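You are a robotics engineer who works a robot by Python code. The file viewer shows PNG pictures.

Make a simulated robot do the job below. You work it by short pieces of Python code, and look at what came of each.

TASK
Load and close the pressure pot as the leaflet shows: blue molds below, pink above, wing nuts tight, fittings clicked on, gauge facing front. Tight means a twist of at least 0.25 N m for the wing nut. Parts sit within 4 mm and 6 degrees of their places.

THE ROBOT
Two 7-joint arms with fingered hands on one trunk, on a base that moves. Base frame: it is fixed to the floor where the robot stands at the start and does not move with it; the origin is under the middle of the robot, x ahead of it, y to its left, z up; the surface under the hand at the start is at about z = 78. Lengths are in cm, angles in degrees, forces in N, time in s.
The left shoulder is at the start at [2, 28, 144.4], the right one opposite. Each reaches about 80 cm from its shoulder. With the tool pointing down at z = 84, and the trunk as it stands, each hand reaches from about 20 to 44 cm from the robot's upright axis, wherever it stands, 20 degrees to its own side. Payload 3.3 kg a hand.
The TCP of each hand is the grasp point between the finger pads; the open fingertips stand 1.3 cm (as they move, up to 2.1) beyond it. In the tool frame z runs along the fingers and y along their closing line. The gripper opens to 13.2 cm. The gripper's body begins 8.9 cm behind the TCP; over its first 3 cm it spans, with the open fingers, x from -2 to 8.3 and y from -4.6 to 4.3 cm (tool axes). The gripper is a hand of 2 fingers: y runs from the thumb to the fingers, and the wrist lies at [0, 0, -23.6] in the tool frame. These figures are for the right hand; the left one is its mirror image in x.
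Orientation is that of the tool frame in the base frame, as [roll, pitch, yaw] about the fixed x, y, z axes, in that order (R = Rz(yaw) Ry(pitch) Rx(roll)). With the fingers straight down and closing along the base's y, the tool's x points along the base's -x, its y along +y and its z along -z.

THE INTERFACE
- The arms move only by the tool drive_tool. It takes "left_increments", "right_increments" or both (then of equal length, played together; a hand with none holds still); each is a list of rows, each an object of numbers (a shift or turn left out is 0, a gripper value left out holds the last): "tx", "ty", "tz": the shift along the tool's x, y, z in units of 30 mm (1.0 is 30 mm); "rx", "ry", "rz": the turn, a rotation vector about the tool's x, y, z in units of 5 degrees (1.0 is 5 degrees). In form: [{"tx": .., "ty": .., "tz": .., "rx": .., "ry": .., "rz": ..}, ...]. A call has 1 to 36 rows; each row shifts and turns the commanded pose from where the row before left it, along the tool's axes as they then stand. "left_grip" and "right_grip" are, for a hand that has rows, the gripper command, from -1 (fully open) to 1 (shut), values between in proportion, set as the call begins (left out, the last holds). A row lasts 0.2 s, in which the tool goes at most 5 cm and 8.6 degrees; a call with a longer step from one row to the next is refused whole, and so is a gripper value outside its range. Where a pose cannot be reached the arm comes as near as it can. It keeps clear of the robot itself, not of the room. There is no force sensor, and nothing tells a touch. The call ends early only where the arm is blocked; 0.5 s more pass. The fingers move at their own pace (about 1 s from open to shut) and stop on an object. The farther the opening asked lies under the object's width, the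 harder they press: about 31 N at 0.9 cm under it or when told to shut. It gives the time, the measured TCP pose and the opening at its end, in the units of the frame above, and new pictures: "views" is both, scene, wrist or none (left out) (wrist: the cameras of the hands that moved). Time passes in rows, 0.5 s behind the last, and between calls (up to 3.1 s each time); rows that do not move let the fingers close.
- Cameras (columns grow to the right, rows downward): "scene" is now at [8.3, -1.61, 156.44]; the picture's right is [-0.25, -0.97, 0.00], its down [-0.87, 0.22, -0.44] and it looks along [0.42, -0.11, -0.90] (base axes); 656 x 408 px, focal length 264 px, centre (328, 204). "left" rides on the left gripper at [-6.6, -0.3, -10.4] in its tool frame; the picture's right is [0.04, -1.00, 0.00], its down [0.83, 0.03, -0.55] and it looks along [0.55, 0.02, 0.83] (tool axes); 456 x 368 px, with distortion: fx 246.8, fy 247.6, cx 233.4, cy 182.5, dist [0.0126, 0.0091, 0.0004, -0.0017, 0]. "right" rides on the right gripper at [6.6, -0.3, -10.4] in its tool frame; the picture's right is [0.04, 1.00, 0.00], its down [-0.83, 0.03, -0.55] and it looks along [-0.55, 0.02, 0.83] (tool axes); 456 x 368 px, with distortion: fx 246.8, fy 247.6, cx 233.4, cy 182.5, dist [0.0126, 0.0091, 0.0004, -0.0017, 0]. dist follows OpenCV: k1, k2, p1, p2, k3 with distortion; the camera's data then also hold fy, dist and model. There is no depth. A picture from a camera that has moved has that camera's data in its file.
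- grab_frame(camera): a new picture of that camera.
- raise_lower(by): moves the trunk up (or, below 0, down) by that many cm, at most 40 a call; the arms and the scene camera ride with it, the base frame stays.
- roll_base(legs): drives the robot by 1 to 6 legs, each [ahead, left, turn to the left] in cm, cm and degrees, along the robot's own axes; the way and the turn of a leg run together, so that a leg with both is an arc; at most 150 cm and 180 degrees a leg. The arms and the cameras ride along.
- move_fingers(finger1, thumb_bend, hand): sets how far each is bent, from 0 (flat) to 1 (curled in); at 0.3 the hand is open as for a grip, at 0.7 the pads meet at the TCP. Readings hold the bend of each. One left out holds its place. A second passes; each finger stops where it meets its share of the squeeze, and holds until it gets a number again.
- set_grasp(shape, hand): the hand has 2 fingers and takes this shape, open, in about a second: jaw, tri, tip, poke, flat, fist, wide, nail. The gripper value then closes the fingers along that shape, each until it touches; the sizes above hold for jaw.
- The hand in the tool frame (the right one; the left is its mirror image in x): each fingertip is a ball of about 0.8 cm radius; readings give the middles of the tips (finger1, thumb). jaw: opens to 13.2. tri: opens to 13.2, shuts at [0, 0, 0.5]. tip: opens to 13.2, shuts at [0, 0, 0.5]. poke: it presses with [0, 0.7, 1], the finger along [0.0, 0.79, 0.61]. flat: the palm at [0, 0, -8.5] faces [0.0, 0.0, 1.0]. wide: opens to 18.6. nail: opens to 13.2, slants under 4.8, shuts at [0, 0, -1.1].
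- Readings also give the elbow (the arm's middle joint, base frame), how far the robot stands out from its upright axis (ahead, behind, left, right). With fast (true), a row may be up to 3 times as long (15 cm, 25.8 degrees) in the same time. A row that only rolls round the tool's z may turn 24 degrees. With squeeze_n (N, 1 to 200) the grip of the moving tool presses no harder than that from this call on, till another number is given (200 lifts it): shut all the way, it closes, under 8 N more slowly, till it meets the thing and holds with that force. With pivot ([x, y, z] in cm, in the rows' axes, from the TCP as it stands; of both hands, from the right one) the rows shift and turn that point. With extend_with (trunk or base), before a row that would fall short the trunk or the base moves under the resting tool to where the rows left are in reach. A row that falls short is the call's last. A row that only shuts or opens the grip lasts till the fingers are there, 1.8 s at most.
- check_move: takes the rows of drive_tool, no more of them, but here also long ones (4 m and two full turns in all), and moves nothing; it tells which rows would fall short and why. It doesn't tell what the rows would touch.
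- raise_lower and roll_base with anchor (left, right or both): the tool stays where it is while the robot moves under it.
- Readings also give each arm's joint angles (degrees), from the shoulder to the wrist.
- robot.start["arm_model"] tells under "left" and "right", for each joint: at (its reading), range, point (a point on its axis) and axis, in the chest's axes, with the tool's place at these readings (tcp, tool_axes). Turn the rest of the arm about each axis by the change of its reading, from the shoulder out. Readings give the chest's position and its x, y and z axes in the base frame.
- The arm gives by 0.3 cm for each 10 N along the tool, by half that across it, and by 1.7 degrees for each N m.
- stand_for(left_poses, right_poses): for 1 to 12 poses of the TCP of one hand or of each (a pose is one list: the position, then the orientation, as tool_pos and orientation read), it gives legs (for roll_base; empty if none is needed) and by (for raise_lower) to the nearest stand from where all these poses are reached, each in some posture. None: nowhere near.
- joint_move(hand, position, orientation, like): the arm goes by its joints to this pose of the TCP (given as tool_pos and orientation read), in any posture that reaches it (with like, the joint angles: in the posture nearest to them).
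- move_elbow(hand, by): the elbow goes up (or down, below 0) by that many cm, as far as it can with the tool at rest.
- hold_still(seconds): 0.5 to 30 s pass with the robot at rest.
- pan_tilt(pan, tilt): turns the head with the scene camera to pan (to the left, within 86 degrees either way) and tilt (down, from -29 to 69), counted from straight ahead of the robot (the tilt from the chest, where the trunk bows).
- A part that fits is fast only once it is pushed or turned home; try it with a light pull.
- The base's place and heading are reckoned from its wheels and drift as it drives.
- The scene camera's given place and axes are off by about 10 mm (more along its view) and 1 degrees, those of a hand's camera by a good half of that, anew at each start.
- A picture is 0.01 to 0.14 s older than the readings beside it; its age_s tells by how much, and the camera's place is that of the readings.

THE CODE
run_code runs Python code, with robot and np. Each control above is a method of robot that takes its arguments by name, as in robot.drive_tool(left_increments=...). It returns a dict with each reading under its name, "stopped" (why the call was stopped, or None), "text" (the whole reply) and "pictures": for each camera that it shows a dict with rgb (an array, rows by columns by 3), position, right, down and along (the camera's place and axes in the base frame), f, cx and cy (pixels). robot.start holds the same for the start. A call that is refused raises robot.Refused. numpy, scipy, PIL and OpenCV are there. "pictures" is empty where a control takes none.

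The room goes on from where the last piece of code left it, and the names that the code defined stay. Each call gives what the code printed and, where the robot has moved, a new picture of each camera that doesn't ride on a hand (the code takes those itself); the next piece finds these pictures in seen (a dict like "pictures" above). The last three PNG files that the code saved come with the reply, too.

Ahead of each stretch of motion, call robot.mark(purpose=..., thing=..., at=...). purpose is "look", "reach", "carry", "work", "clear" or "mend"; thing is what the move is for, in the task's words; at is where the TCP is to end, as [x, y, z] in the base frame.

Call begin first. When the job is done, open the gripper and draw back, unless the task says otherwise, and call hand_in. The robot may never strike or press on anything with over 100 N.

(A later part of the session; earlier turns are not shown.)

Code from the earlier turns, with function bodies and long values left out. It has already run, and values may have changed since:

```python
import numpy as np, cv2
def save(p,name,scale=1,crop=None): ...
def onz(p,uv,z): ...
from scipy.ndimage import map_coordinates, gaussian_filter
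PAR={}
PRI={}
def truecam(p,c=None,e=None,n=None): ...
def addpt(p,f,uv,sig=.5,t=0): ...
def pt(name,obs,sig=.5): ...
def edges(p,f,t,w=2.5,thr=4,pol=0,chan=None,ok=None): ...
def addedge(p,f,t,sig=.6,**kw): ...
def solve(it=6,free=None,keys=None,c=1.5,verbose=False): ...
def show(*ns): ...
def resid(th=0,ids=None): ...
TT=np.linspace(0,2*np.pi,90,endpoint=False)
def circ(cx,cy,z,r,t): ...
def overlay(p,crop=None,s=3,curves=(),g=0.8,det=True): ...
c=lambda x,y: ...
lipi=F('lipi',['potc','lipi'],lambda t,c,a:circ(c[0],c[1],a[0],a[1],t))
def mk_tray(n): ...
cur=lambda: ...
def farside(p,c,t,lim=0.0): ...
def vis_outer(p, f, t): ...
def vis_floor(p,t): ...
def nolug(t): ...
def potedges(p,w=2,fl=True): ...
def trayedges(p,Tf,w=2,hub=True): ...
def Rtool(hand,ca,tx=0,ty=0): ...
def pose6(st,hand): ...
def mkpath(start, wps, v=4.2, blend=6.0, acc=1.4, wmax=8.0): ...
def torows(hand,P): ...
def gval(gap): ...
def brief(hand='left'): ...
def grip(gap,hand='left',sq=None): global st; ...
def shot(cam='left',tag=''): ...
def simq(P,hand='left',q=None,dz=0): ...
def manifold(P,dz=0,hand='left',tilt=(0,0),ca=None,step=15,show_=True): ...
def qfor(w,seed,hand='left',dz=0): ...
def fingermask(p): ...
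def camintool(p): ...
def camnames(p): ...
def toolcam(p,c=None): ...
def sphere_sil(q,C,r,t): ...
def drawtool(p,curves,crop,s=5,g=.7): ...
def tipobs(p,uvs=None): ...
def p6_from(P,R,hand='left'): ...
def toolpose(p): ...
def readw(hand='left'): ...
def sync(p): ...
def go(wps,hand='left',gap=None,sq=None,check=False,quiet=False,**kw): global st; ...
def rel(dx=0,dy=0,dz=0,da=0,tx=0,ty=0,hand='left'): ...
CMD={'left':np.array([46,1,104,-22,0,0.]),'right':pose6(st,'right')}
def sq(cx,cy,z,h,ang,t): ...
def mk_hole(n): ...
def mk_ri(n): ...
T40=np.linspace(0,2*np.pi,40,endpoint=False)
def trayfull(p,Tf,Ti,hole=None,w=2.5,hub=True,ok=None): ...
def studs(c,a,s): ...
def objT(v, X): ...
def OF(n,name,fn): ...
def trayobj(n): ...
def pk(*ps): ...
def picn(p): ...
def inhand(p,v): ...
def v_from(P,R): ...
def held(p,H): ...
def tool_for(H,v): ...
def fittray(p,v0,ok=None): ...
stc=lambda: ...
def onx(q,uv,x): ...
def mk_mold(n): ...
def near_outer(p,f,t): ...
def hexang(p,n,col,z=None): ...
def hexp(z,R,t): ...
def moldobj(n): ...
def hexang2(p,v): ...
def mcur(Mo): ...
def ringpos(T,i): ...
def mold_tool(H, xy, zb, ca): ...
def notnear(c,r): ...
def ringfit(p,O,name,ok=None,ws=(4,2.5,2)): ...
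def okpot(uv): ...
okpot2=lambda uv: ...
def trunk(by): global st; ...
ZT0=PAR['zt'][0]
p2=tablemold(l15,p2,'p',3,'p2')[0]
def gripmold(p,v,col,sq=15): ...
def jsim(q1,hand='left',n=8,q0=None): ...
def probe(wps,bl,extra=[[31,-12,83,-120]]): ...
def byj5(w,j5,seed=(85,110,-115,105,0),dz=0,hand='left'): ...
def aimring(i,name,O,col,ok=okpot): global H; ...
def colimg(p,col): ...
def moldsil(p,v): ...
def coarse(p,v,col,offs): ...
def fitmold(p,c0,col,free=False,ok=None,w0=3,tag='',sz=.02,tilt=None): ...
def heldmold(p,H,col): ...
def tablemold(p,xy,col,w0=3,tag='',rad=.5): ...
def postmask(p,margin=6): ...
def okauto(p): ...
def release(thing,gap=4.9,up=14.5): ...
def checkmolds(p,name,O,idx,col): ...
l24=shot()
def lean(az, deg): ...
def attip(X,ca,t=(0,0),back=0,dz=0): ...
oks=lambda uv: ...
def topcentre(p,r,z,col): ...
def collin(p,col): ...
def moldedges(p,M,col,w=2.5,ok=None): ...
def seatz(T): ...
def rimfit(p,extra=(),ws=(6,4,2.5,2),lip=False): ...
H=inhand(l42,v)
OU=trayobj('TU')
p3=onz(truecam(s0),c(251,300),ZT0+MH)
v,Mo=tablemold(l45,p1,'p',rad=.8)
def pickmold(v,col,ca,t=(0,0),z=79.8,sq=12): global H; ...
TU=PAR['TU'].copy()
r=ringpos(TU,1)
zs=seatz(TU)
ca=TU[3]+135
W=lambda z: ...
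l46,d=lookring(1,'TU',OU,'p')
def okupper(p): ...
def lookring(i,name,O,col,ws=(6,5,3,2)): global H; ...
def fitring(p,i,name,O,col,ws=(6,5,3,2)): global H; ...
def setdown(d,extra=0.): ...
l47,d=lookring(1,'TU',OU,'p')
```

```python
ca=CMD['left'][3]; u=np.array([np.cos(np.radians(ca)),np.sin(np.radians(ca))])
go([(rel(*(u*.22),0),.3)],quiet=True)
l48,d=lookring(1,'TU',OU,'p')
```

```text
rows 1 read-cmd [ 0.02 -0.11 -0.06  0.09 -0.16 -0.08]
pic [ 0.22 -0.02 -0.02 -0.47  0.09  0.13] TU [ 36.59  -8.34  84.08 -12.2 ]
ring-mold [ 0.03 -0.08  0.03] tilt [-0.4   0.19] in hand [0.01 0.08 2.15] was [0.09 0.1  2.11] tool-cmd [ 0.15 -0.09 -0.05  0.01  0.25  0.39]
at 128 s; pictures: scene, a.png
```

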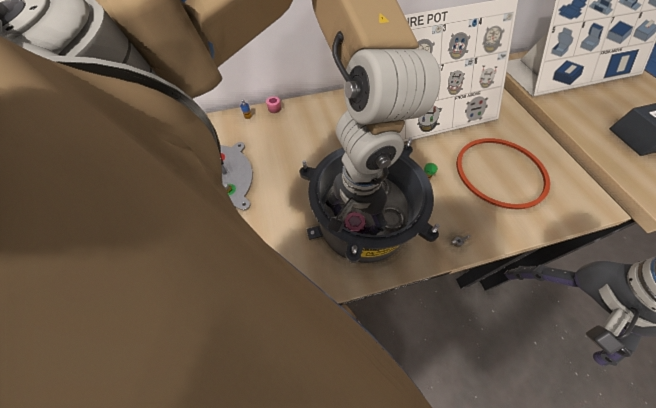

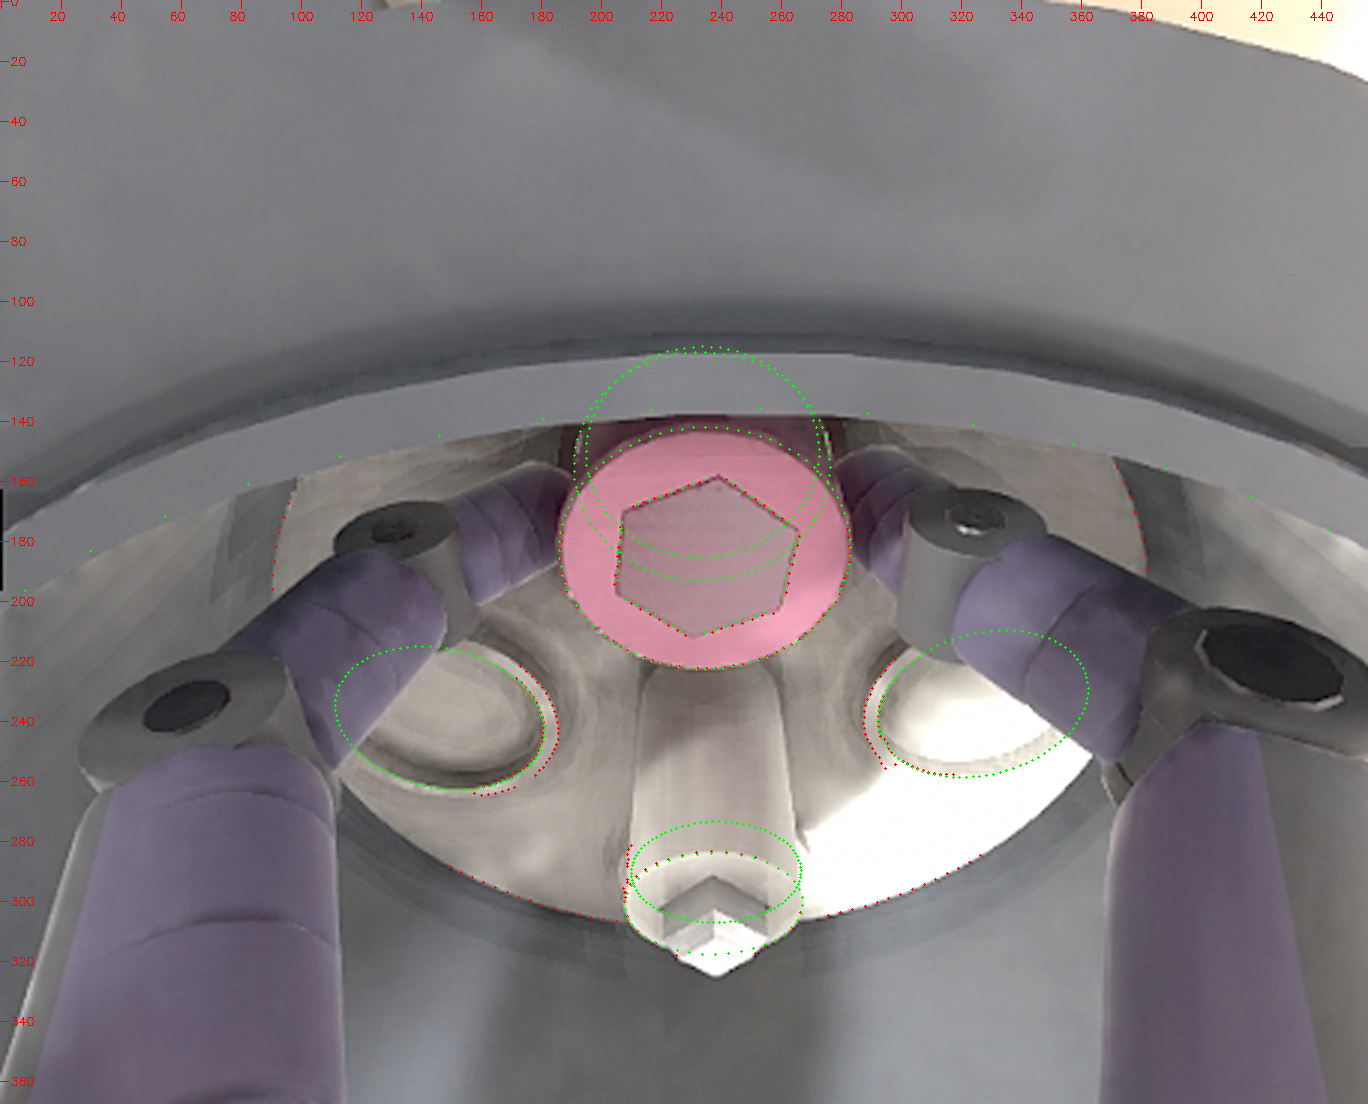

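```python
def checkmolds(p,name,O,idx,col):
    PRI[picn(p)]=(np.zeros(6),np.array([.12,.12,.12,.1,.1,.1])); ringfit(p,O,name,okupper(p),ws=(5,3,2)); T=PAR[name]; cv=[]
    okm=lambda uv:np.hypot(*(onz(truecam(p),uv,PAR['lipi'][0])[:,:2]-PAR['potc']).T)<PAR['lipi'][1]-.1
    for i in idx:
        r=ringpos(T,i); v,Mo=fitmold(p,np.r_[r,seatz(T),0,0,0],col,free=True,tag='r%d'%i,ok=okm); cv.append(Mo[0](T40))
        print('ring',i,'offset',v[:2]-r,'dz %.2f'%(v[2]-seatz(T)),'tilt',v[4:])
    return cv
release('pink mold',4.9,10)
l49=shot(); cv=checkmolds(l49,'TU',OU,[1],'p'); sync(l49); save(overlay(l49,(100,0,380,220),4,curves=cv,g=.7,det=False),'a.png')
v4,_=tablemold(l24,PAR['p4t'][:2],'p',rad=.8,tag='p4'); p4=v4[:2]; print('p4',v4)
t8=lean(150,8)
wps=[[54,-6,97,133],np.r_[74,-5,89,145,t8],attip([*p4,85.3],150,t8)]
P=go(wps+[attip([*p4,79.8],150,t8)],check=True); print(np.round(simq(P)[::3]))
```

```text
t=129.2 left [ 33.36  -3.33  86.77 123.5   -0.42  -0.28] gap 4.81 tips [[-0.03, 3.18, 0.56], [-0.11, -3.18, 0.45]] q [100.0, 28.1, -118.9, 135.5, -67.1, -12.1, 128.5] elbow [51.16, -4.48, 125.66] chest z 122.82 
t=130.7 left [ 33.41  -3.56  96.56 123.5   -0.42  -0.28] gap 4.9 tips [[-0.03, 3.18, 0.56], [-0.01, -3.28, 0.42]] q [118.1, 31.7, -109.5, 143.4, -69.5, 9.4, 134.9] elbow [52.21, -1.07, 133.86] chest z 122.81 
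   rows 5 read-cmd [ 0.06 -0.31 -0.26  0.09 -0.08 -0.02]
ring 1 offset [-0.11  0.28] dz 0.15 tilt [ 1.57 -0.08]
sync: seen-cmd [ 0.22 -0.13 -0.19 -0.    0.15  0.07]  read-cmd [ 0.06 -0.31 -0.26  0.09 -0.08 -0.02]
p4 [83.81 -4.03 78.08 27.1   0.    0.  ]
16 rows; every row is in reach
[[  34.   -3.   97.  123.  137.   21. -138.  141.  -42.    9.  131.    0.    0.   47.    1.  142.]
 [  41.   -4.   97.  127.  139.   38. -144.  138.  -51.   11.  115.    0.    0.   55.    5.  139.]
 [  54.   -6.   96.  133.  139.   61. -144.  121.  -71.   12.   86.    0.    0.   62.   12.  133.]
 [  65.   -5.   92.  140.  132.   73. -144.  100.  -73.    4.   65.    0.    0.   64.   15.  128.]
 [  77.   -5.   88.  147.  117.   72. -144.   71.  -60.   10.   48.    0.    0.   64.   14.  125.]
 [  84.   -4.   81.  150.   86.   60. -143.   37.  -38.   34.   51.    0.    0.   62.    9.  119.]]
at 131 s; pictures: scene, a.png
```

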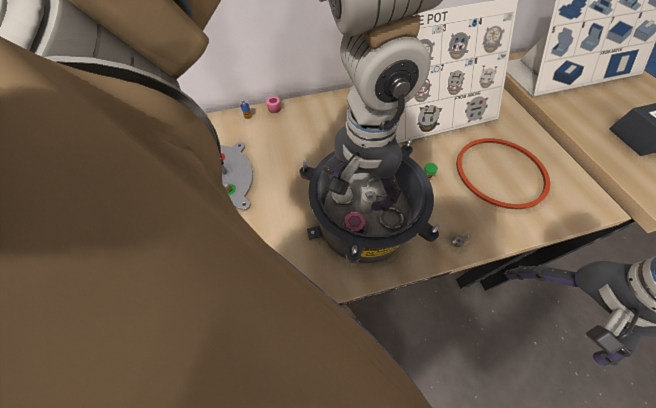

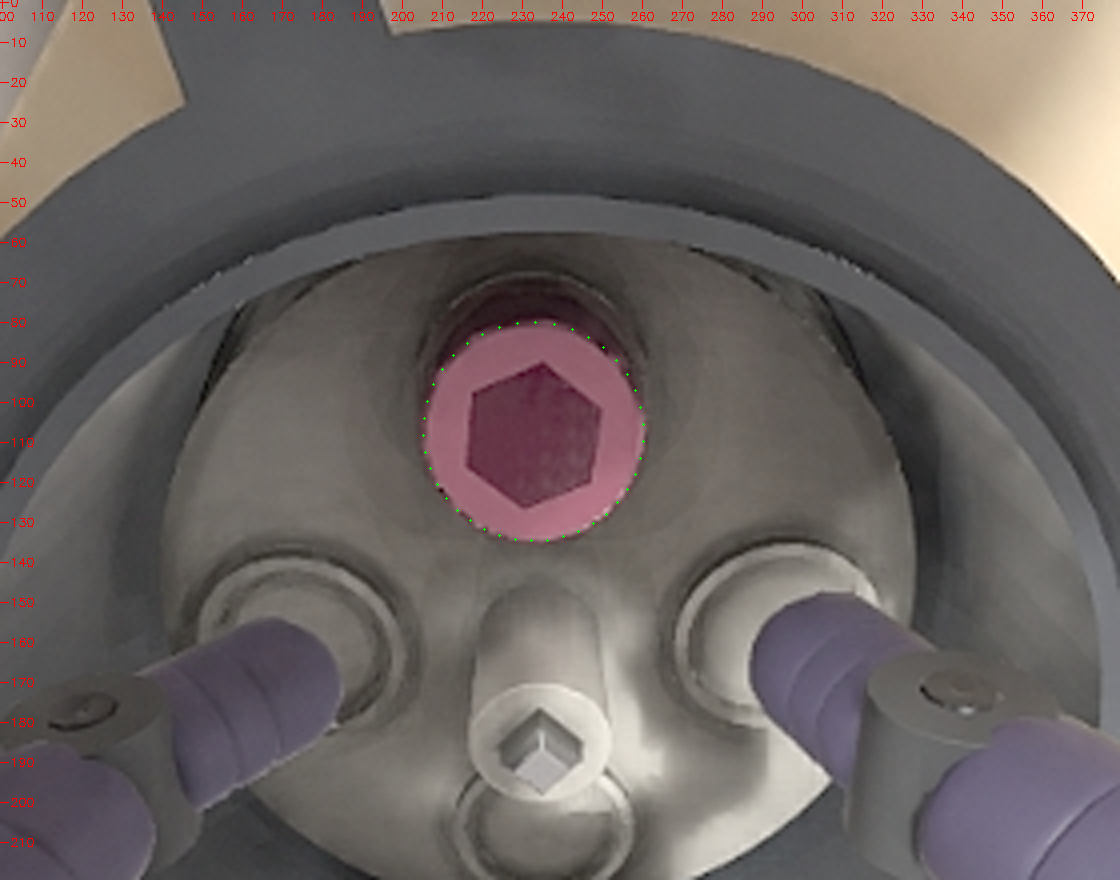

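```python
import inspect
print(wps, t8, p4)
robot.mark(purpose='reach',thing='pink mold',at=[83.8,-4.0,79.8])
go(wps,gap=5.7)
p=shot()
v,Mo=tablemold(p,p4,'p',rad=1.0)
print(v)
save(overlay(p,None,2,curves=mcur(Mo),g=.7),'a.png')
```

```text
[[54, -6, 97, 133], array([ 74.  ,  -5.  ,  89.  , 145.  ,  -4.  ,  -6.93]), array([ 83.75,  -3.99,  85.77, 150.  ,  -4.  ,  -6.93])] [np.float64(-3.9999999999999996), np.float64(-6.92820323027551)] [83.81 -4.03]
t=134.8 left [ 83.62  -4.27  86.04 149.99  -4.19  -7.05] gap 5.72 tips [[-0.03, 3.75, 0.5], [0.02, -3.66, 0.45]] q [94.9, 67.1, -126.6, 42.3, -59.7, 20.4, 34.7] elbow [63.62, 10.53, 121.95] chest z 122.61 
   rows 15 read-cmd [-0.13 -0.28  0.27 -0.01 -0.19 -0.12]
[83.7  -4.16 78.11 27.04  0.    0.  ]
at 135 s; pictures: scene, a.png
```

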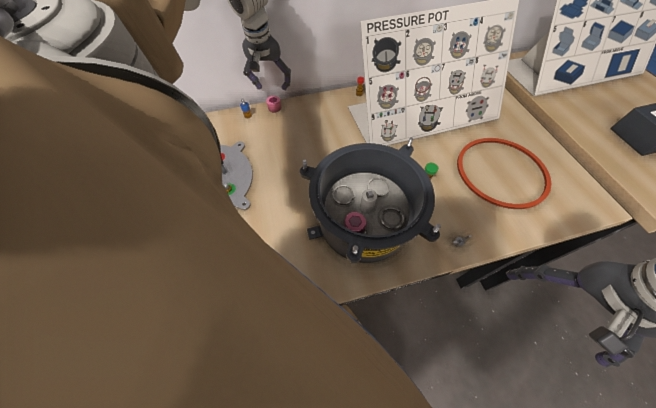

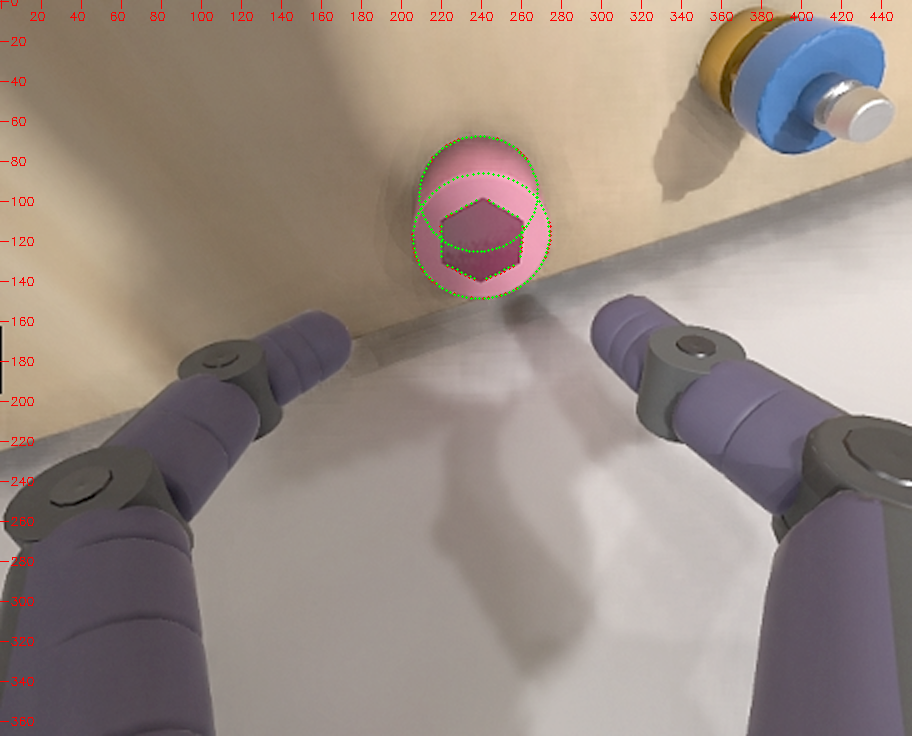

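```python
sync(p); print(CMD['left'])
p2_=pickmold(v,'p',150,t8)
brief()
vv=held(p2_,H); print(vv)
save(overlay(p2_,None,2,curves=mcur(moldobj('m%d'%p2_['id'])),g=.7),'a.png')
```

```text
sync: seen-cmd [-0.18 -0.49  0.39 -0.04 -0.2  -0.07]  read-cmd [-0.13 -0.28  0.27 -0.01 -0.19 -0.12]
[ 83.57  -4.48  86.16 149.96  -4.2   -7.  ]
   rows 4 read-cmd [ 0.03  0.14 -0.02 -0.01 -0.14 -0.04]
axis at tip height, tool frame [-0.04  0.11  0.48]
t=137.5 left [ 83.7   -3.98  80.23 149.99  -4.19  -7.05] gap 3.8 tips [[-0.05, 2.66, 0.53], [-0.04, -2.55, 0.42]] q [79.3, 62.8, -124.2, 35.1, -48.2, 26.3, 39.5] elbow [62.92, 8.85, 118.08] chest z 122.61 
in hand [-0.26  0.09  2.15]
sync: seen-cmd [ 0.12  0.24 -0.03 -0.09 -0.09 -0.01]  read-cmd [ 0.05  0.14 -0.04 -0.01 -0.19 -0.12]
in hand (free fit) [-0.27  0.09  2.16]
t=137.5 left [ 83.7   -3.98  80.23 149.99  -4.19  -7.05] gap 3.8 tips [[-0.05, 2.66, 0.53], [-0.04, -2.55, 0.42]] q [79.3, 62.8, -124.2, 35.1, -48.2, 26.3, 39.5] elbow [62.92, 8.85, 118.08] chest z 122.61 
[83.76 -3.97 78.05 27.24  0.42  0.39]
at 138 s; pictures: scene, a.png
```

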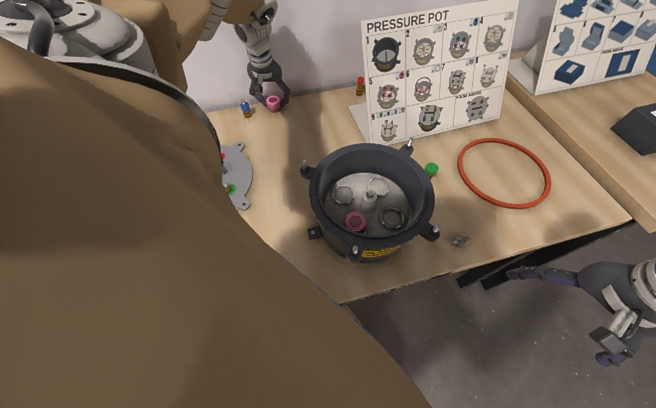

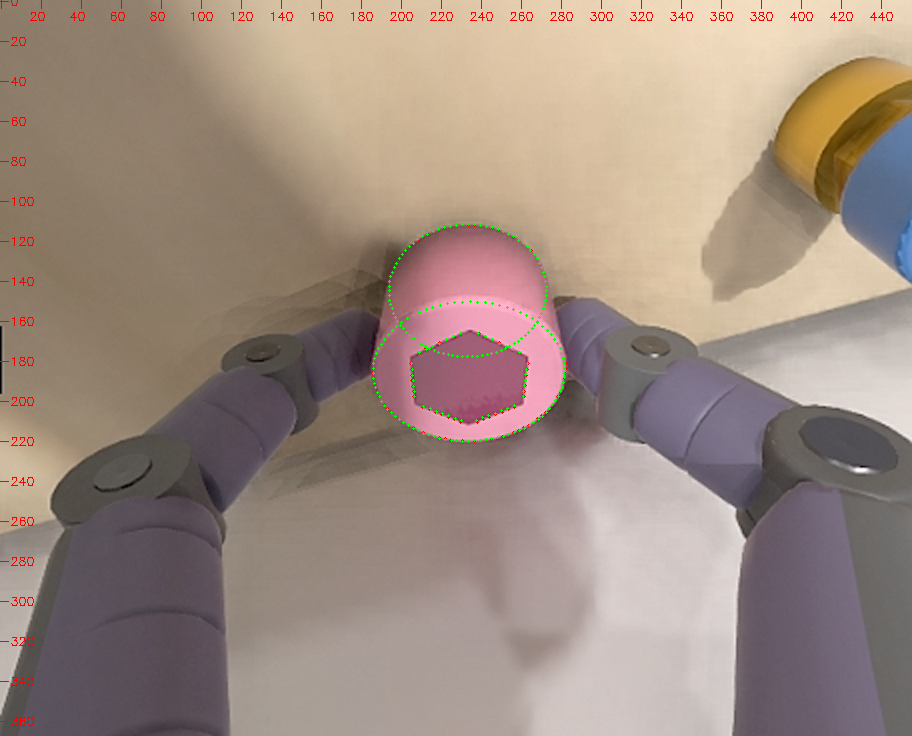

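```python
T=PAR['TU']; zs=seatz(T); r=ringpos(T,3); print(T,zs,r)
W=lambda z:mold_tool(H,r,z,123)
print(W(94.6),W(zs+1.4))
c=CMD['left']
wps=[(rel(dz=4),2.5),np.r_[76,-5,89,148,c[4:]],np.r_[56,-8.5,97.8,134,W(94.6)[4:]],W(95),(W(zs+1.4),2.5)]
go(wps,check=True)
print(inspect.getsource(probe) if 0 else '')
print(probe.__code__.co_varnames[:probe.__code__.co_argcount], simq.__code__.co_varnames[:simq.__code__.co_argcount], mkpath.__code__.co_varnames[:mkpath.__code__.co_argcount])
```

```text
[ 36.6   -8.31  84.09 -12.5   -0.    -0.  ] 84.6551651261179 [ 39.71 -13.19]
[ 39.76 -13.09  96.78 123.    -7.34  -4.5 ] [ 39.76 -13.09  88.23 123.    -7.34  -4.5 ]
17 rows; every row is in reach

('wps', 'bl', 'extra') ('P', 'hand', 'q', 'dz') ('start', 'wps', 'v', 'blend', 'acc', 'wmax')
at 138 s; pictures: scene
```

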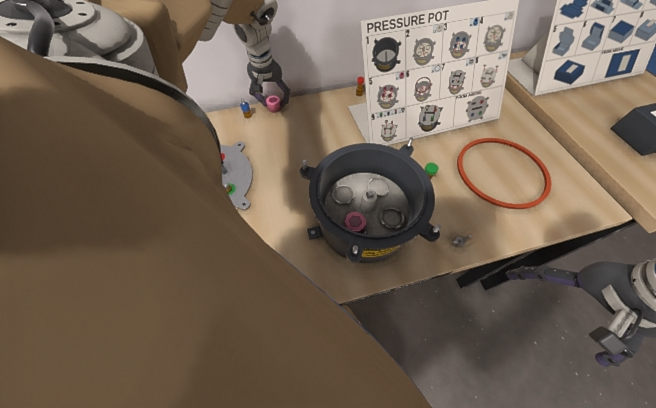

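```python
P=mkpath(CMD['left'],wps)
print(np.round(np.array(P),1))
Q=simq(P)
print(np.round(Q,0) if Q is not None else None)
```

```text
[[ 83.8  -3.9  80.2 149.9  -4.1  -6.9]
 [ 83.8  -3.9  81.4 149.9  -4.1  -6.9]
 [ 83.1  -4.   83.8 149.7  -4.1  -6.9]
 [ 80.3  -4.4  86.3 149.1  -4.1  -6.9]
 [ 76.8  -4.9  88.4 147.9  -4.2  -6.9]
 [ 73.1  -5.5  90.3 145.9  -4.6  -6.6]
 [ 69.3  -6.2  91.9 143.3  -5.2  -6.1]
 [ 65.6  -6.8  93.6 140.7  -5.8  -5.7]
 [ 61.8  -7.5  95.2 138.1  -6.4  -5.2]
 [ 58.   -8.2  96.6 135.4  -6.9  -4.8]
 [ 54.   -9.1  97.4 132.7  -7.2  -4.6]
 [ 50.  -10.2  97.6 130.   -7.3  -4.5]
 [ 46.  -11.3  97.4 127.3  -7.3  -4.5]
 [ 42.4 -12.3  96.6 124.8  -7.3  -4.5]
 [ 40.3 -12.9  94.3 123.4  -7.3  -4.5]
 [ 39.8 -13.1  91.6 123.   -7.3  -4.5]
 [ 39.8 -13.1  89.3 123.   -7.3  -4.5]
 [ 39.8 -13.1  88.2 123.   -7.3  -4.5]]
[[  84.   -4.   80.  150.   78.   60. -126.   30.  -47.   30.   40.    0.    0.   62.    8.  117.]
 [  84.   -4.   81.  150.   81.   61. -126.   33.  -50.   28.   39.    0.    0.   63.    9.  118.]
 [  83.   -4.   84.  150.   89.   66. -125.   41.  -55.   22.   37.    0.    0.   63.   10.  120.]
 [  80.   -4.   86.  149.   99.   72. -123.   57.  -63.   11.   40.    0.    0.   64.   13.  123.]
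 [  77.   -5.   88.  148.  105.   76. -120.   71.  -69.    3.   45.    0.    0.   65.   15.  123.]
 [  73.   -6.   90.  146.  109.   78. -118.   82.  -75.   -1.   52.    0.    0.   65.   16.  124.]
 [  69.   -6.   92.  143.  111.   79. -116.   92.  -79.   -3.   58.    0.    0.   65.   16.  124.]
 [  66.   -7.   94.  141.  119.   77. -121.  102.  -81.   -2.   66.    0.    0.   65.   16.  125.]
 [  62.   -7.   95.  138.  126.   74. -127.  110.  -81.    0.   73.    0.    0.   65.   15.  127.]
 [  58.   -8.   97.  135.  128.   70. -126.  116.  -81.    2.   81.    0.    0.   64.   14.  129.]
 [  54.   -9.   97.  133.  127.   64. -124.  121.  -80.    4.   89.    0.    0.   63.   11.  130.]
 [  50.  -10.   98.  130.  125.   57. -122.  124.  -77.    4.   96.    0.    0.   61.    8.  131.]
 [  46.  -11.   97.  127.  122.   49. -120.  125.  -75.    5.  102.    0.    0.   59.    5.  132.]
 [  42.  -12.   97.  125.  119.   41. -118.  124.  -73.    4.  106.    0.    0.   56.    2.  133.]
 [  40.  -13.   94.  123.  115.   37. -118.  123.  -71.    0.  108.    0.    0.   55.   -0.  131.]
 [  40.  -13.   92.  123.  110.   35. -120.  121.  -69.   -4.  108.    0.    0.   54.   -2.  130.]
 [  40.  -13.   89.  123.  107.   34. -121.  119.  -67.   -7.  107.    0.    0.   54.   -2.  128.]
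 [  40.  -13.   88.  123.  105.   34. -122.  118.  -66.   -9.  106.    0.    0.   54.   -2.  127.]]
at 138 s; pictures: none, as the robot has not moved
```

```python
robot.mark(purpose='carry',thing='pink mold',at=[float(x) for x in W(zs)[:3]])
go(wps)
p,d=lookring(3,'TU',OU,'p')
```

```text
t=142.1 left [ 39.6  -13.02  88.19 122.89  -7.19  -4.53] gap 3.75 tips [[0.0, 2.63, 0.47], [-0.04, -2.55, 0.42]] q [105.9, 33.4, -122.9, 119.9, -65.3, -9.4, 107.8] elbow [53.67, -2.51, 128.12] chest z 122.82 
   rows 17 read-cmd [-0.16  0.07 -0.04 -0.11  0.15 -0.04]
pic [ 0.09  0.03  0.04 -0.58  0.07  0.13] TU [ 36.6   -8.32  84.08 -12.56]
ring-mold [ 0.07 -0.18 -1.18] tilt [0.63 0.17] in hand [-0.26  0.09  2.16] was [-0.27  0.09  2.16] tool-cmd [-0.08  0.15 -0.22 -0.08  0.65  0.17]
at 142 s; pictures: scene, a.png
```

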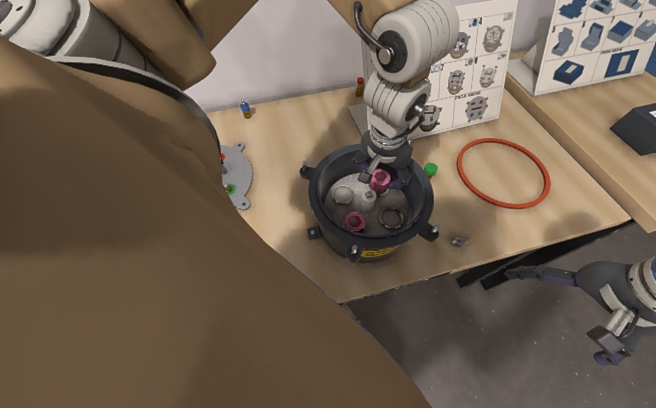

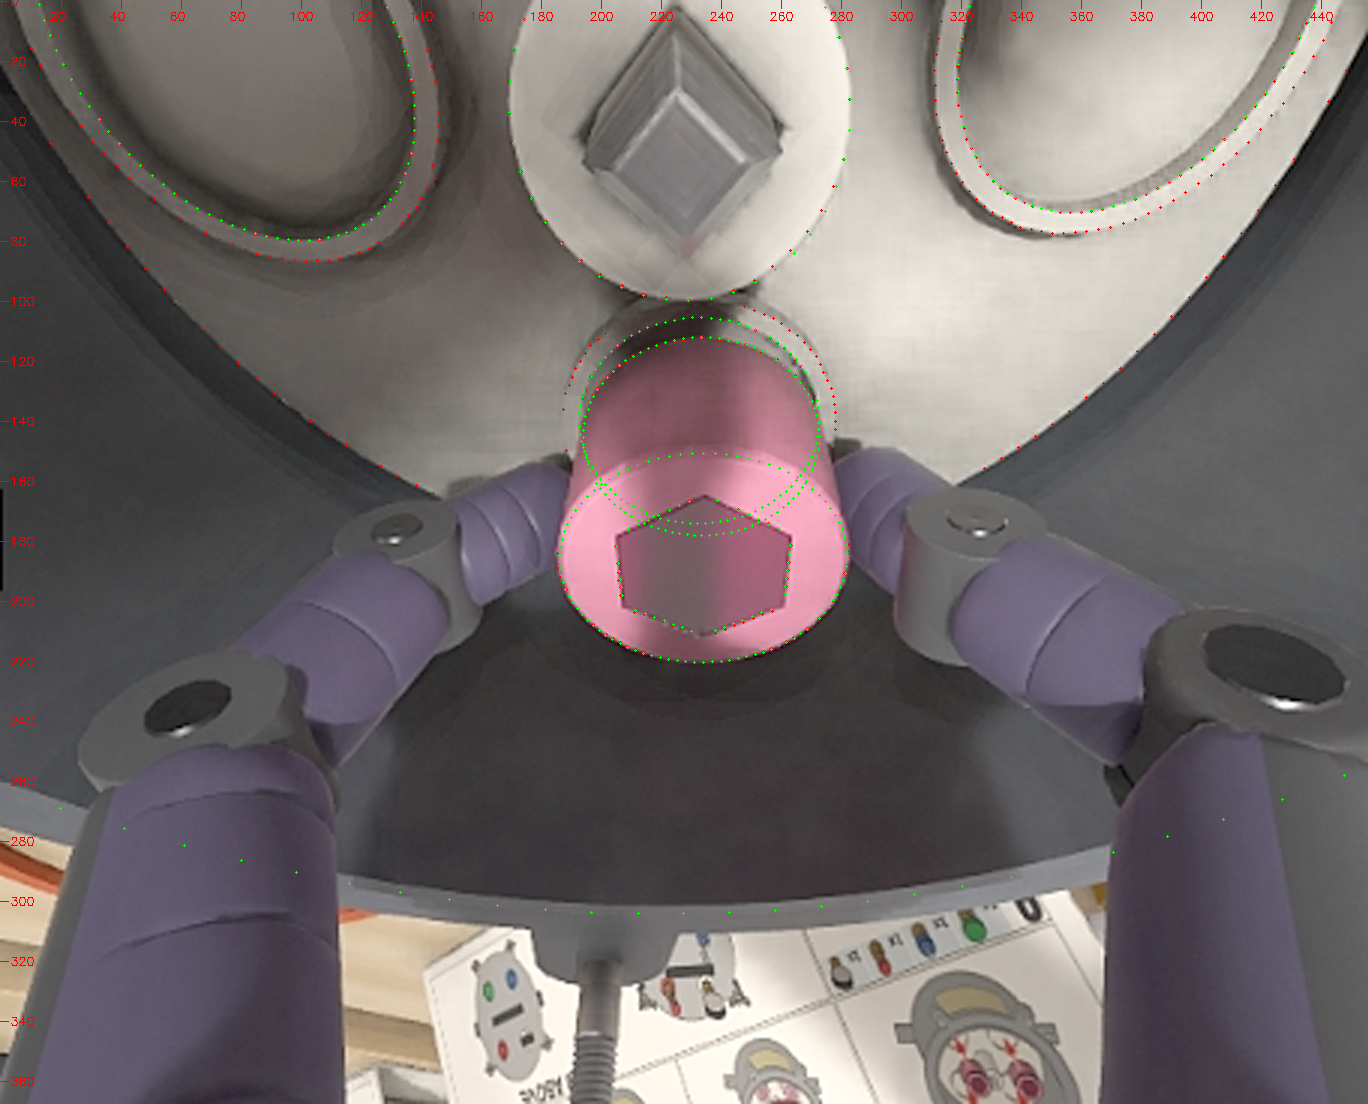

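```python
sync(p)
e=np.array([np.cos(np.radians(123)),np.sin(np.radians(123)),0])
setdown(d+0.08*e)
p,d=lookring(3,'TU',OU,'p'); brief()
```

```text
sync: seen-cmd [-0.08  0.15 -0.22 -0.08  0.65  0.17]  read-cmd [-0.16  0.07 -0.04 -0.11  0.15 -0.04]
   rows 3 read-cmd [-0.   -0.05  0.04 -0.02 -0.45 -0.29]
pic [ 0.08 -0.1  -0.05 -0.02 -0.04  0.02] TU [ 36.61  -8.34  84.09 -12.4 ]
ring-mold [-0.08  0.    0.02] tilt [0.1  0.19] in hand [-0.23  0.11  2.19] was [-0.26  0.09  2.16] tool-cmd [ 0.13 -0.02  0.01  0.07 -0.22 -0.32]
t=143.0 left [ 39.71 -13.1   86.87 122.9   -7.14  -4.62] gap 3.75 tips [[0.0, 2.63, 0.47], [-0.04, -2.55, 0.42]] q [103.8, 33.3, -123.5, 118.2, -64.3, -10.8, 106.3] elbow [53.49, -2.64, 126.85] chest z 122.82
at 143 s; pictures: scene, a.png
```

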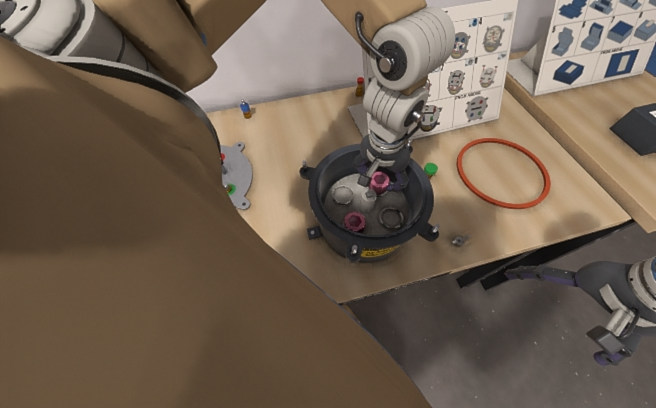

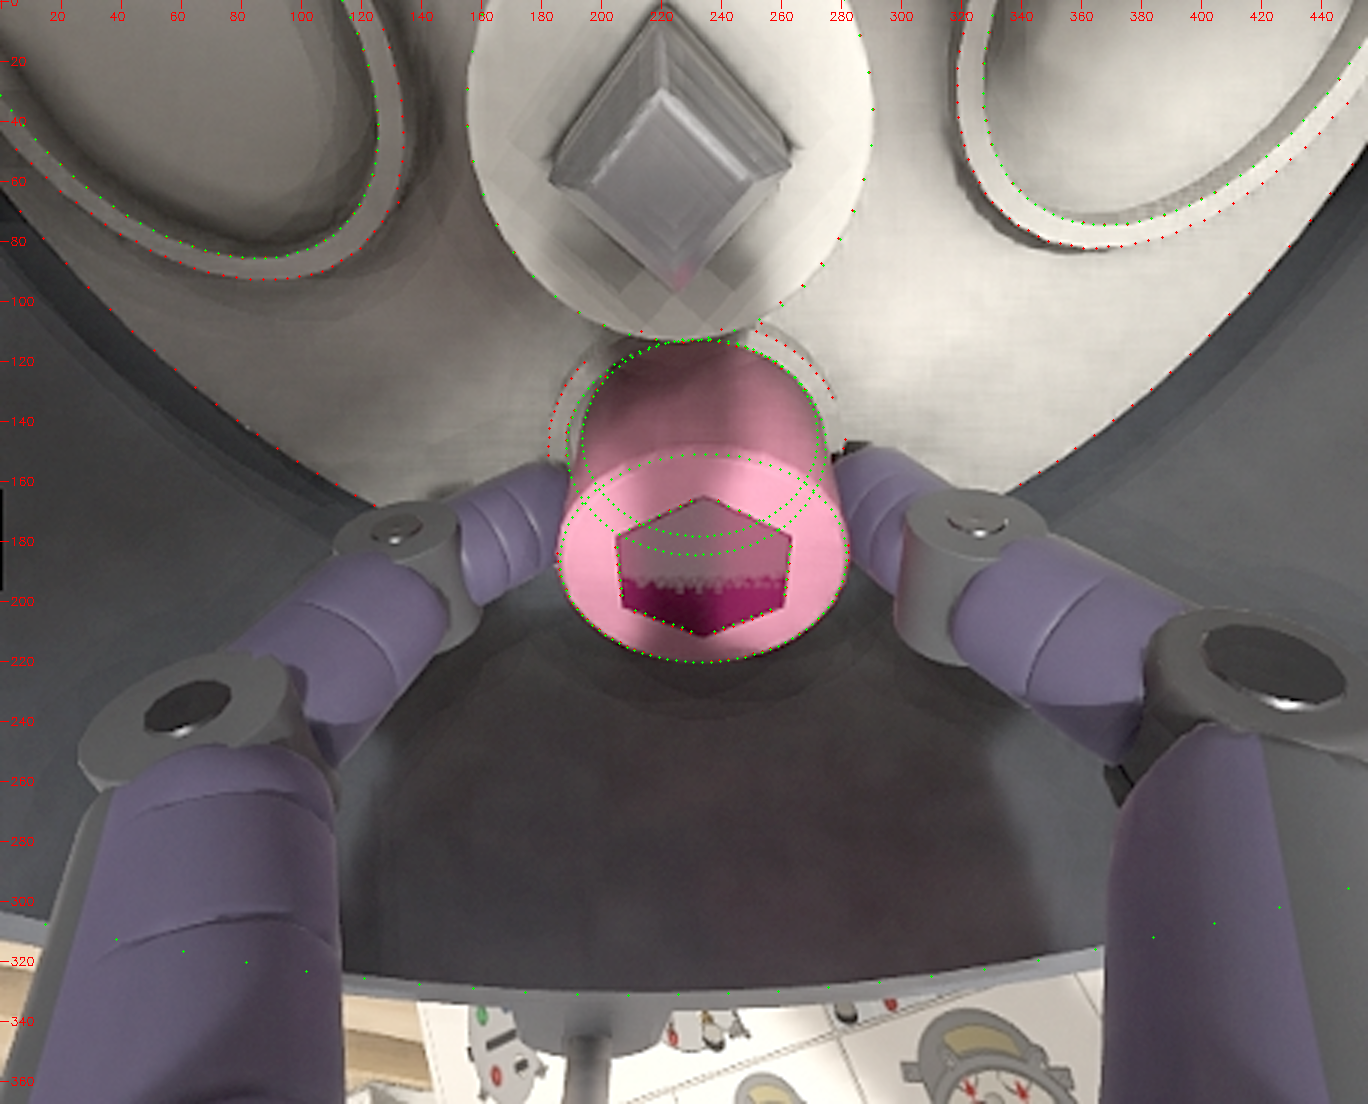

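```python
sync(p)
release('pink mold',4.9,10.5)
p=shot(); cv=checkmolds(p,'TU',OU,[1,3],'p')
save(overlay(p,None,2,curves=cv,g=.7),'a.png')
print(p3 if 'p3' in globals() else None, p2 if 'p2' in globals() and not isinstance(p2,dict) else None)
```

```text
sync: seen-cmd [ 0.13 -0.02  0.01  0.07 -0.22 -0.32]  read-cmd [-0.   -0.05  0.04 -0.02 -0.45 -0.29]
t=144.1 left [ 39.7  -13.08  86.84 122.89  -7.19  -4.53] gap 4.83 tips [[-0.02, 3.21, 0.49], [0.02, -3.16, 0.51]] q [103.8, 33.3, -123.5, 118.3, -64.2, -11.0, 106.3] elbow [53.43, -2.74, 126.86] chest z 122.82 
t=145.6 left [ 39.69 -13.09  97.49 122.98  -7.32  -4.52] gap 4.84 tips [[-0.02, 3.21, 0.49], [0.03, -3.33, 0.44]] q [121.2, 35.8, -118.1, 125.1, -71.5, 6.1, 110.5] elbow [54.04, 0.34, 133.98] chest z 122.74 
   rows 5 read-cmd [-0.16 -0.02  0.15 -0.   -0.41  0.13]
Traceback (most recent call last):
  File "code102", line 3, in <module>
    p=shot(); cv=checkmolds(p,'TU',OU,[1,3],'p')
                 ~~~~~~~~~~^^^^^^^^^^^^^^^^^^^^^
  File "code94", line 6, in checkmolds
    r=ringpos(T,i); v,Mo=fitmold(p,np.r_[r,seatz(T),0,0,0],col,free=True,tag='r%d'%i,ok=okm); cv.append(Mo[0](T40))
                         ~~~~~~~^^^^^^^^^^^^^^^^^^^^^^^^^^^^^^^^^^^^^^^^^^^^^^^^^^^^^^^^^^^^
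  File "code59", line 32, in fitmold
    moldedges(p,Mo,col,w,ok); solve(3,free=[n],keys=ks())
                              ~~~~~^^^^^^^^^^^^^^^^^^^^^^
ValueError: zero-size array to reduction operation maximum which has no identity
at 146 s; pictures: scene
```

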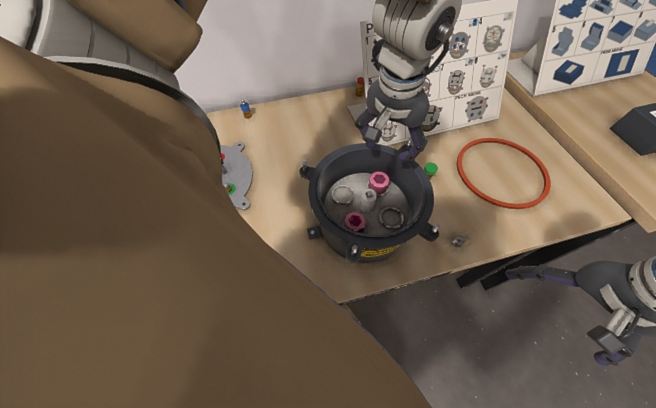

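```python
cv=checkmolds(p,'TU',OU,[3],'p')
save(overlay(p,None,2,curves=cv,g=.7),'a.png')
sync(p)
for k in PAR:
    if k.startswith('p') and not k.startswith('pic'): print(k,PAR[k])
def showq(wps,**kw):
    P=mkpath(CMD['left'],wps,**kw); Q=simq(P); print(np.round(Q,0)); return P,Q
wps=[[53,-6,97.5,118,0,0],[70,4,88,105],[79,22,89,95],[79.4,40,85.8,90]]
go(wps,check=True); P,Q=showq(wps)
```

```text
ring 3 offset [0.07 0.06] dz 0.04 tilt [0.3  0.45]
sync: seen-cmd [-0.03  0.16  0.13  0.1  -0.34  0.03]  read-cmd [-0.16 -0.02  0.15 -0.   -0.41  0.13]
post [36.58 -8.38 90.22]
p4t [84.21 -3.95 80.73]
p1t [ 30.97 -27.12  81.27]
potc [36.6  -8.37]
pota [-11.65]
21 rows; left hand would fall short: row 9, 10, 11, 12, 13, 14, 15, 16, 17, 18, 19, 20, 21 (row 9: joint 3, 5 at its end (1 is at the shoulder); short by 1.2 cm and 1.0 degrees; another posture of the arm reaches the last pose; with extend_with the robot looks for a place from which the rows are in reach)
[[  40.  -13.   97.  123.  121.   36. -119.  124.  -71.    6.  109.    0.    0.   54.    0.  134.]
 [  41.  -12.   97.  123.  121.   38. -119.  124.  -71.    6.  107.    0.    0.   55.    1.  134.]
 [  43.  -11.   97.  122.  122.   43. -120.  125.  -72.    7.  102.    0.    0.   57.    3.  134.]
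 [  46.  -10.   97.  121.  124.   51. -123.  125.  -74.    9.   93.    0.    0.   59.    6.  133.]
 [  50.   -8.   97.  119.  127.   58. -125.  123.  -77.   11.   82.    0.    0.   61.    9.  132.]
 [  53.   -6.   97.  117.  129.   65. -128.  121.  -80.   11.   71.    0.    0.   63.   12.  130.]
 [  56.   -4.   96.  115.  132.   71. -133.  118.  -81.    9.   60.    0.    0.   64.   15.  129.]
 [  60.   -2.   94.  113.  137.   77. -141.  115.  -81.    6.   49.    0.    0.   65.   17.  127.]
 [  63.   -0.   92.  111.  138.   82. -144.  109.  -81.    3.   37.    0.    0.   65.   19.  125.]
 [  66.    2.   90.  108.  136.   86. -144.  102.  -81.    1.   25.    1.    0.   65.   21.  124.]
 [  69.    4.   89.  106.   75.   93.  -83.   98.  -81.   -0.   13.    0.    0.   65.   23.  123.]
 [  71.    7.   88.  103.   73.   97.  -85.   95.  -77.    1.    3.    0.    0.   65.   25.  123.]
 [  73.   10.   88.  101.   72.  102.  -87.   93.  -75.    3.   -6.    0.    0.   64.   28.  124.]
 [  75.   14.   89.   99.   71.  107.  -88.   90.  -73.    6.  -14.    0.    0.   64.   30.  125.]
 [  77.   18.   89.   97.   70.  110.  -90.   86.  -71.    8.  -24.    0.    0.   63.   31.  125.]
 [  78.   21.   89.   96.   69.  113.  -93.   81.  -68.   12.  -32.    0.    0.   62.   32.  126.]
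 [  79.   25.   88.   94.   68.  116.  -97.   78.  -64.   15.  -39.    0.    0.   62.   34.  126.]
 [  79.   29.   88.   93.   69.  118. -103.   75.  -60.   18.  -45.    0.    0.   61.   35.  126.]
 [  79.   33.   87.   92.   70.  120. -109.   71.  -57.   21.  -51.    0.    0.   61.   36.  126.]
 [  79.   37.   86.   91.   71.  121. -116.   66.  -53.   25.  -56.    0.    0.   60.   37.  126.]
 [  79.   39.   86.   90.   73.  121. -120.   62.  -51.   28.  -59.    0.    0.   60.   37.  125.]
 [  79.   40.   86.   90.   73.  121. -123.   60.  -50.   30.  -60.    0.    0.   60.   37.  125.]]
at 146 s; pictures: scene, a.png
```

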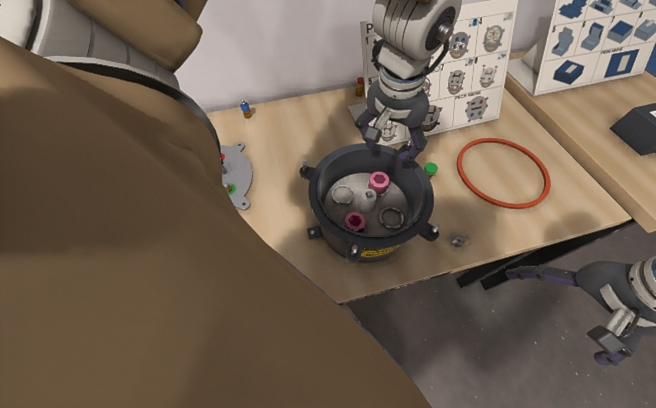

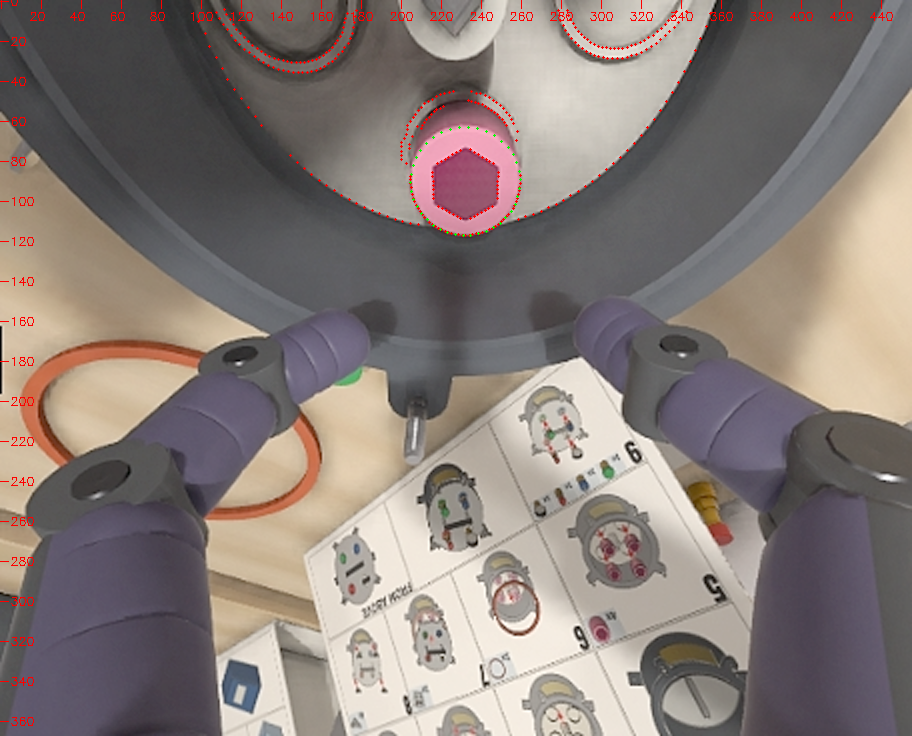

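```python
for wps in ([[53,-9,97.5,118,0,0],[70,-3,87.5,108],[77,12,87,100],[79.4,30,87.5,93],[79.4,40,85.8,90]],
            [[53,-9,97.5,118,0,0],[72,-2,87.2,108],[78,12,86.8,100],[79.4,30,87.5,93],[79.4,40,85.8,90]]):
    go(wps,check=True); P,Q=showq(wps)
```

```text
21 rows; every row is in reach
[[  40.  -13.   97.  123.  121.   36. -119.  124.  -71.    6.  109.    0.    0.   54.    0.  134.]
 [  41.  -13.   97.  123.  121.   38. -119.  124.  -71.    7.  106.    0.    0.   55.    1.  134.]
 [  43.  -12.   97.  122.  122.   43. -121.  123.  -72.    8.   99.    0.    0.   57.    3.  133.]
 [  47.  -11.   97.  120.  124.   50. -124.  120.  -74.   10.   88.    0.    0.   59.    6.  133.]
 [  51.  -10.   97.  119.  126.   57. -127.  116.  -76.   12.   75.    0.    0.   61.    8.  132.]
 [  55.   -8.   96.  117.  126.   62. -130.  111.  -77.   12.   63.    0.    0.   62.   10.  130.]
 [  59.   -7.   94.  115.  126.   67. -133.  107.  -77.   10.   52.    0.    0.   63.   12.  129.]
 [  62.   -6.   92.  113.  125.   71. -136.  101.  -75.    8.   42.    0.    0.   64.   14.  128.]
 [  66.   -5.   90.  111.  123.   73. -139.   94.  -72.    8.   31.    0.    0.   64.   15.  126.]
 [  69.   -3.   88.  108.  123.   77. -141.   88.  -70.    8.   20.    0.    0.   65.   16.  125.]
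 [  71.    0.   87.  106.  125.   82. -142.   85.  -72.    6.   10.    0.    0.   65.   19.  124.]
 [  73.    4.   87.  104.  128.   90. -139.   83.  -78.    1.   -1.    0.    0.   65.   22.  122.]
 [  75.    8.   87.  102.  115.   97. -123.   80.  -81.   -1.  -12.    0.    0.   65.   25.  121.]
 [  77.   12.   87.  100.  105.  102. -113.   79.  -81.   -1.  -20.    0.    0.   64.   27.  121.]
 [  77.   16.   87.   98.  101.  107. -108.   77.  -81.   -1.  -29.    0.    0.   64.   30.  121.]
 [  78.   20.   87.   97.   98.  112. -105.   76.  -81.   -0.  -37.    0.    0.   63.   32.  121.]
 [  79.   24.   87.   95.   95.  116. -104.   73.  -80.    1.  -45.    0.    0.   62.   34.  121.]
 [  79.   28.   87.   94.   93.  119. -104.   69.  -79.    3.  -54.    0.    0.   61.   36.  122.]
 [  79.   33.   87.   92.   91.  121. -105.   64.  -76.    7.  -63.    0.    0.   60.   37.  122.]
 [  79.   36.   86.   91.   90.  123. -109.   57.  -73.   11.  -71.    0.    0.   60.   37.  122.]
 [  79.   39.   86.   90.   90.  123. -113.   52.  -71.   15.  -76.    0.    0.   60.   38.  122.]
 [  79.   40.   86.   90.   90.  122. -115.   50.  -70.   16.  -78.    0.    0.   60.   37.  122.]]
22 rows; every row is in reach
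[[  40.  -13.   97.  123.  121.   36. -119.  124.  -71.    6.  109.    0.    0.   54.    0.  134.]
 [  41.  -13.   97.  123.  121.   38. -119.  124.  -71.    7.  106.    0.    0.   55.    1.  134.]
 [  43.  -12.   97.  122.  122.   43. -121.  123.  -72.    8.  100.    0.    0.   57.    3.  133.]
 [  47.  -11.   97.  120.  124.   50. -123.  121.  -73.   10.   89.    0.    0.   59.    5.  133.]
 [  51.  -10.   97.  119.  126.   56. -126.  117.  -76.   12.   77.    0.    0.   61.    8.  132.]
 [  54.   -8.   96.  117.  127.   61. -129.  112.  -77.   12.   66.    0.    0.   62.   10.  131.]
 [  58.   -7.   95.  115.  127.   66. -132.  108.  -77.   10.   55.    0.    0.   63.   12.  129.]
 [  61.   -6.   93.  114.  126.   70. -135.  103.  -76.    8.   45.    0.    0.   64.   14.  128.]
 [  65.   -5.   91.  112.  125.   73. -138.   97.  -74.    7.   34.    0.    0.   64.   15.  127.]
 [  68.   -3.   89.  110.  123.   75. -140.   90.  -72.    8.   24.    0.    0.   65.   16.  126.]
 [  71.   -1.   88.  108.  123.   78. -142.   84.  -70.    9.   14.    0.    0.   65.   17.  125.]
 [  73.    2.   87.  106.  125.   83. -143.   80.  -71.    7.    4.    0.    0.   65.   19.  124.]
 [  75.    5.   87.  104.  128.   91. -140.   77.  -77.    2.   -7.    0.    0.   65.   22.  122.]
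 [  77.    9.   87.  102.  119.   97. -126.   75.  -81.   -1.  -18.    0.    0.   65.   25.  121.]
 [  78.   13.   87.  100.  107.  102. -114.   74.  -81.   -1.  -25.    0.    0.   64.   28.  121.]
 [  78.   17.   87.   98.  102.  107. -109.   74.  -81.   -1.  -33.    0.    0.   64.   30.  121.]
 [  79.   21.   87.   96.   98.  112. -105.   73.  -81.   -0.  -40.    0.    0.   63.   32.  121.]
 [  79.   25.   87.   95.   96.  116. -104.   71.  -80.    1.  -48.    0.    0.   62.   34.  121.]
 [  79.   29.   87.   93.   94.  119. -104.   67.  -79.    3.  -56.    0.    0.   61.   36.  122.]
 [  79.   33.   87.   92.   92.  122. -106.   62.  -76.    6.  -64.    0.    0.   60.   37.  122.]
 [  79.   37.   86.   91.   91.  123. -109.   57.  -74.   10.  -72.    0.    0.   60.   38.  122.]
 [  79.   39.   86.   90.   91.  123. -112.   52.  -72.   14.  -76.    0.    0.   60.   38.  122.]
 [  79.   40.   86.   90.   91.  122. -114.   49.  -71.   16.  -79.    0.    0.   60.   37.  122.]]
at 146 s; pictures: scene
```

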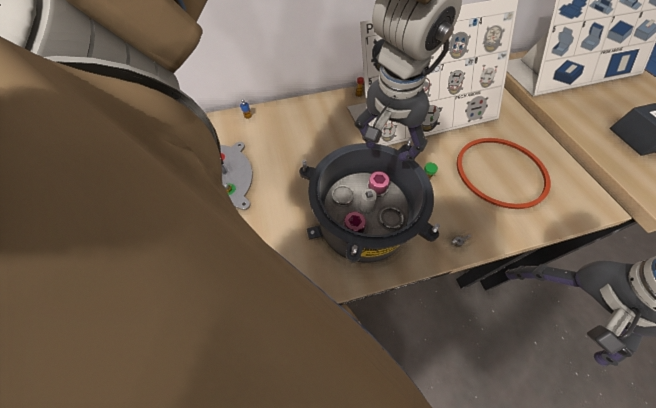

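```python
wps=[[53,-9,97.5,118,0,0],[70,-3,87.5,108],[77,12,87,100],[79.4,30,87.5,93],[79.4,40,85.8,90]]
robot.mark(purpose='reach',thing='pink mold',at=[79.4,40,80.2])
go(wps,gap=5.7)
p=shot()
v,Mo=tablemold(p,np.array([79.4,40.]),'p',rad=1.6)
print(v,p['id'])
save(overlay(p,None,2,curves=mcur(Mo),g=.7),'a.png')
```

```text
t=150.3 left [79.31 39.99 85.75 90.1  -0.2  -0.  ] gap 5.74 tips [[0.08, 3.61, 0.5], [-0.01, -3.71, 0.53]] q [76.4, 122.8, -120.4, 60.2, -54.4, 26.9, -64.0] elbow [59.78, 37.25, 124.84] chest z 122.79 
   rows 21 read-cmd [-0.09 -0.01 -0.05  0.1  -0.2  -0.  ]
[ 79.68  40.12  78.13 -28.53   0.     0.  ] 69
at 150 s; pictures: scene, a.png
```

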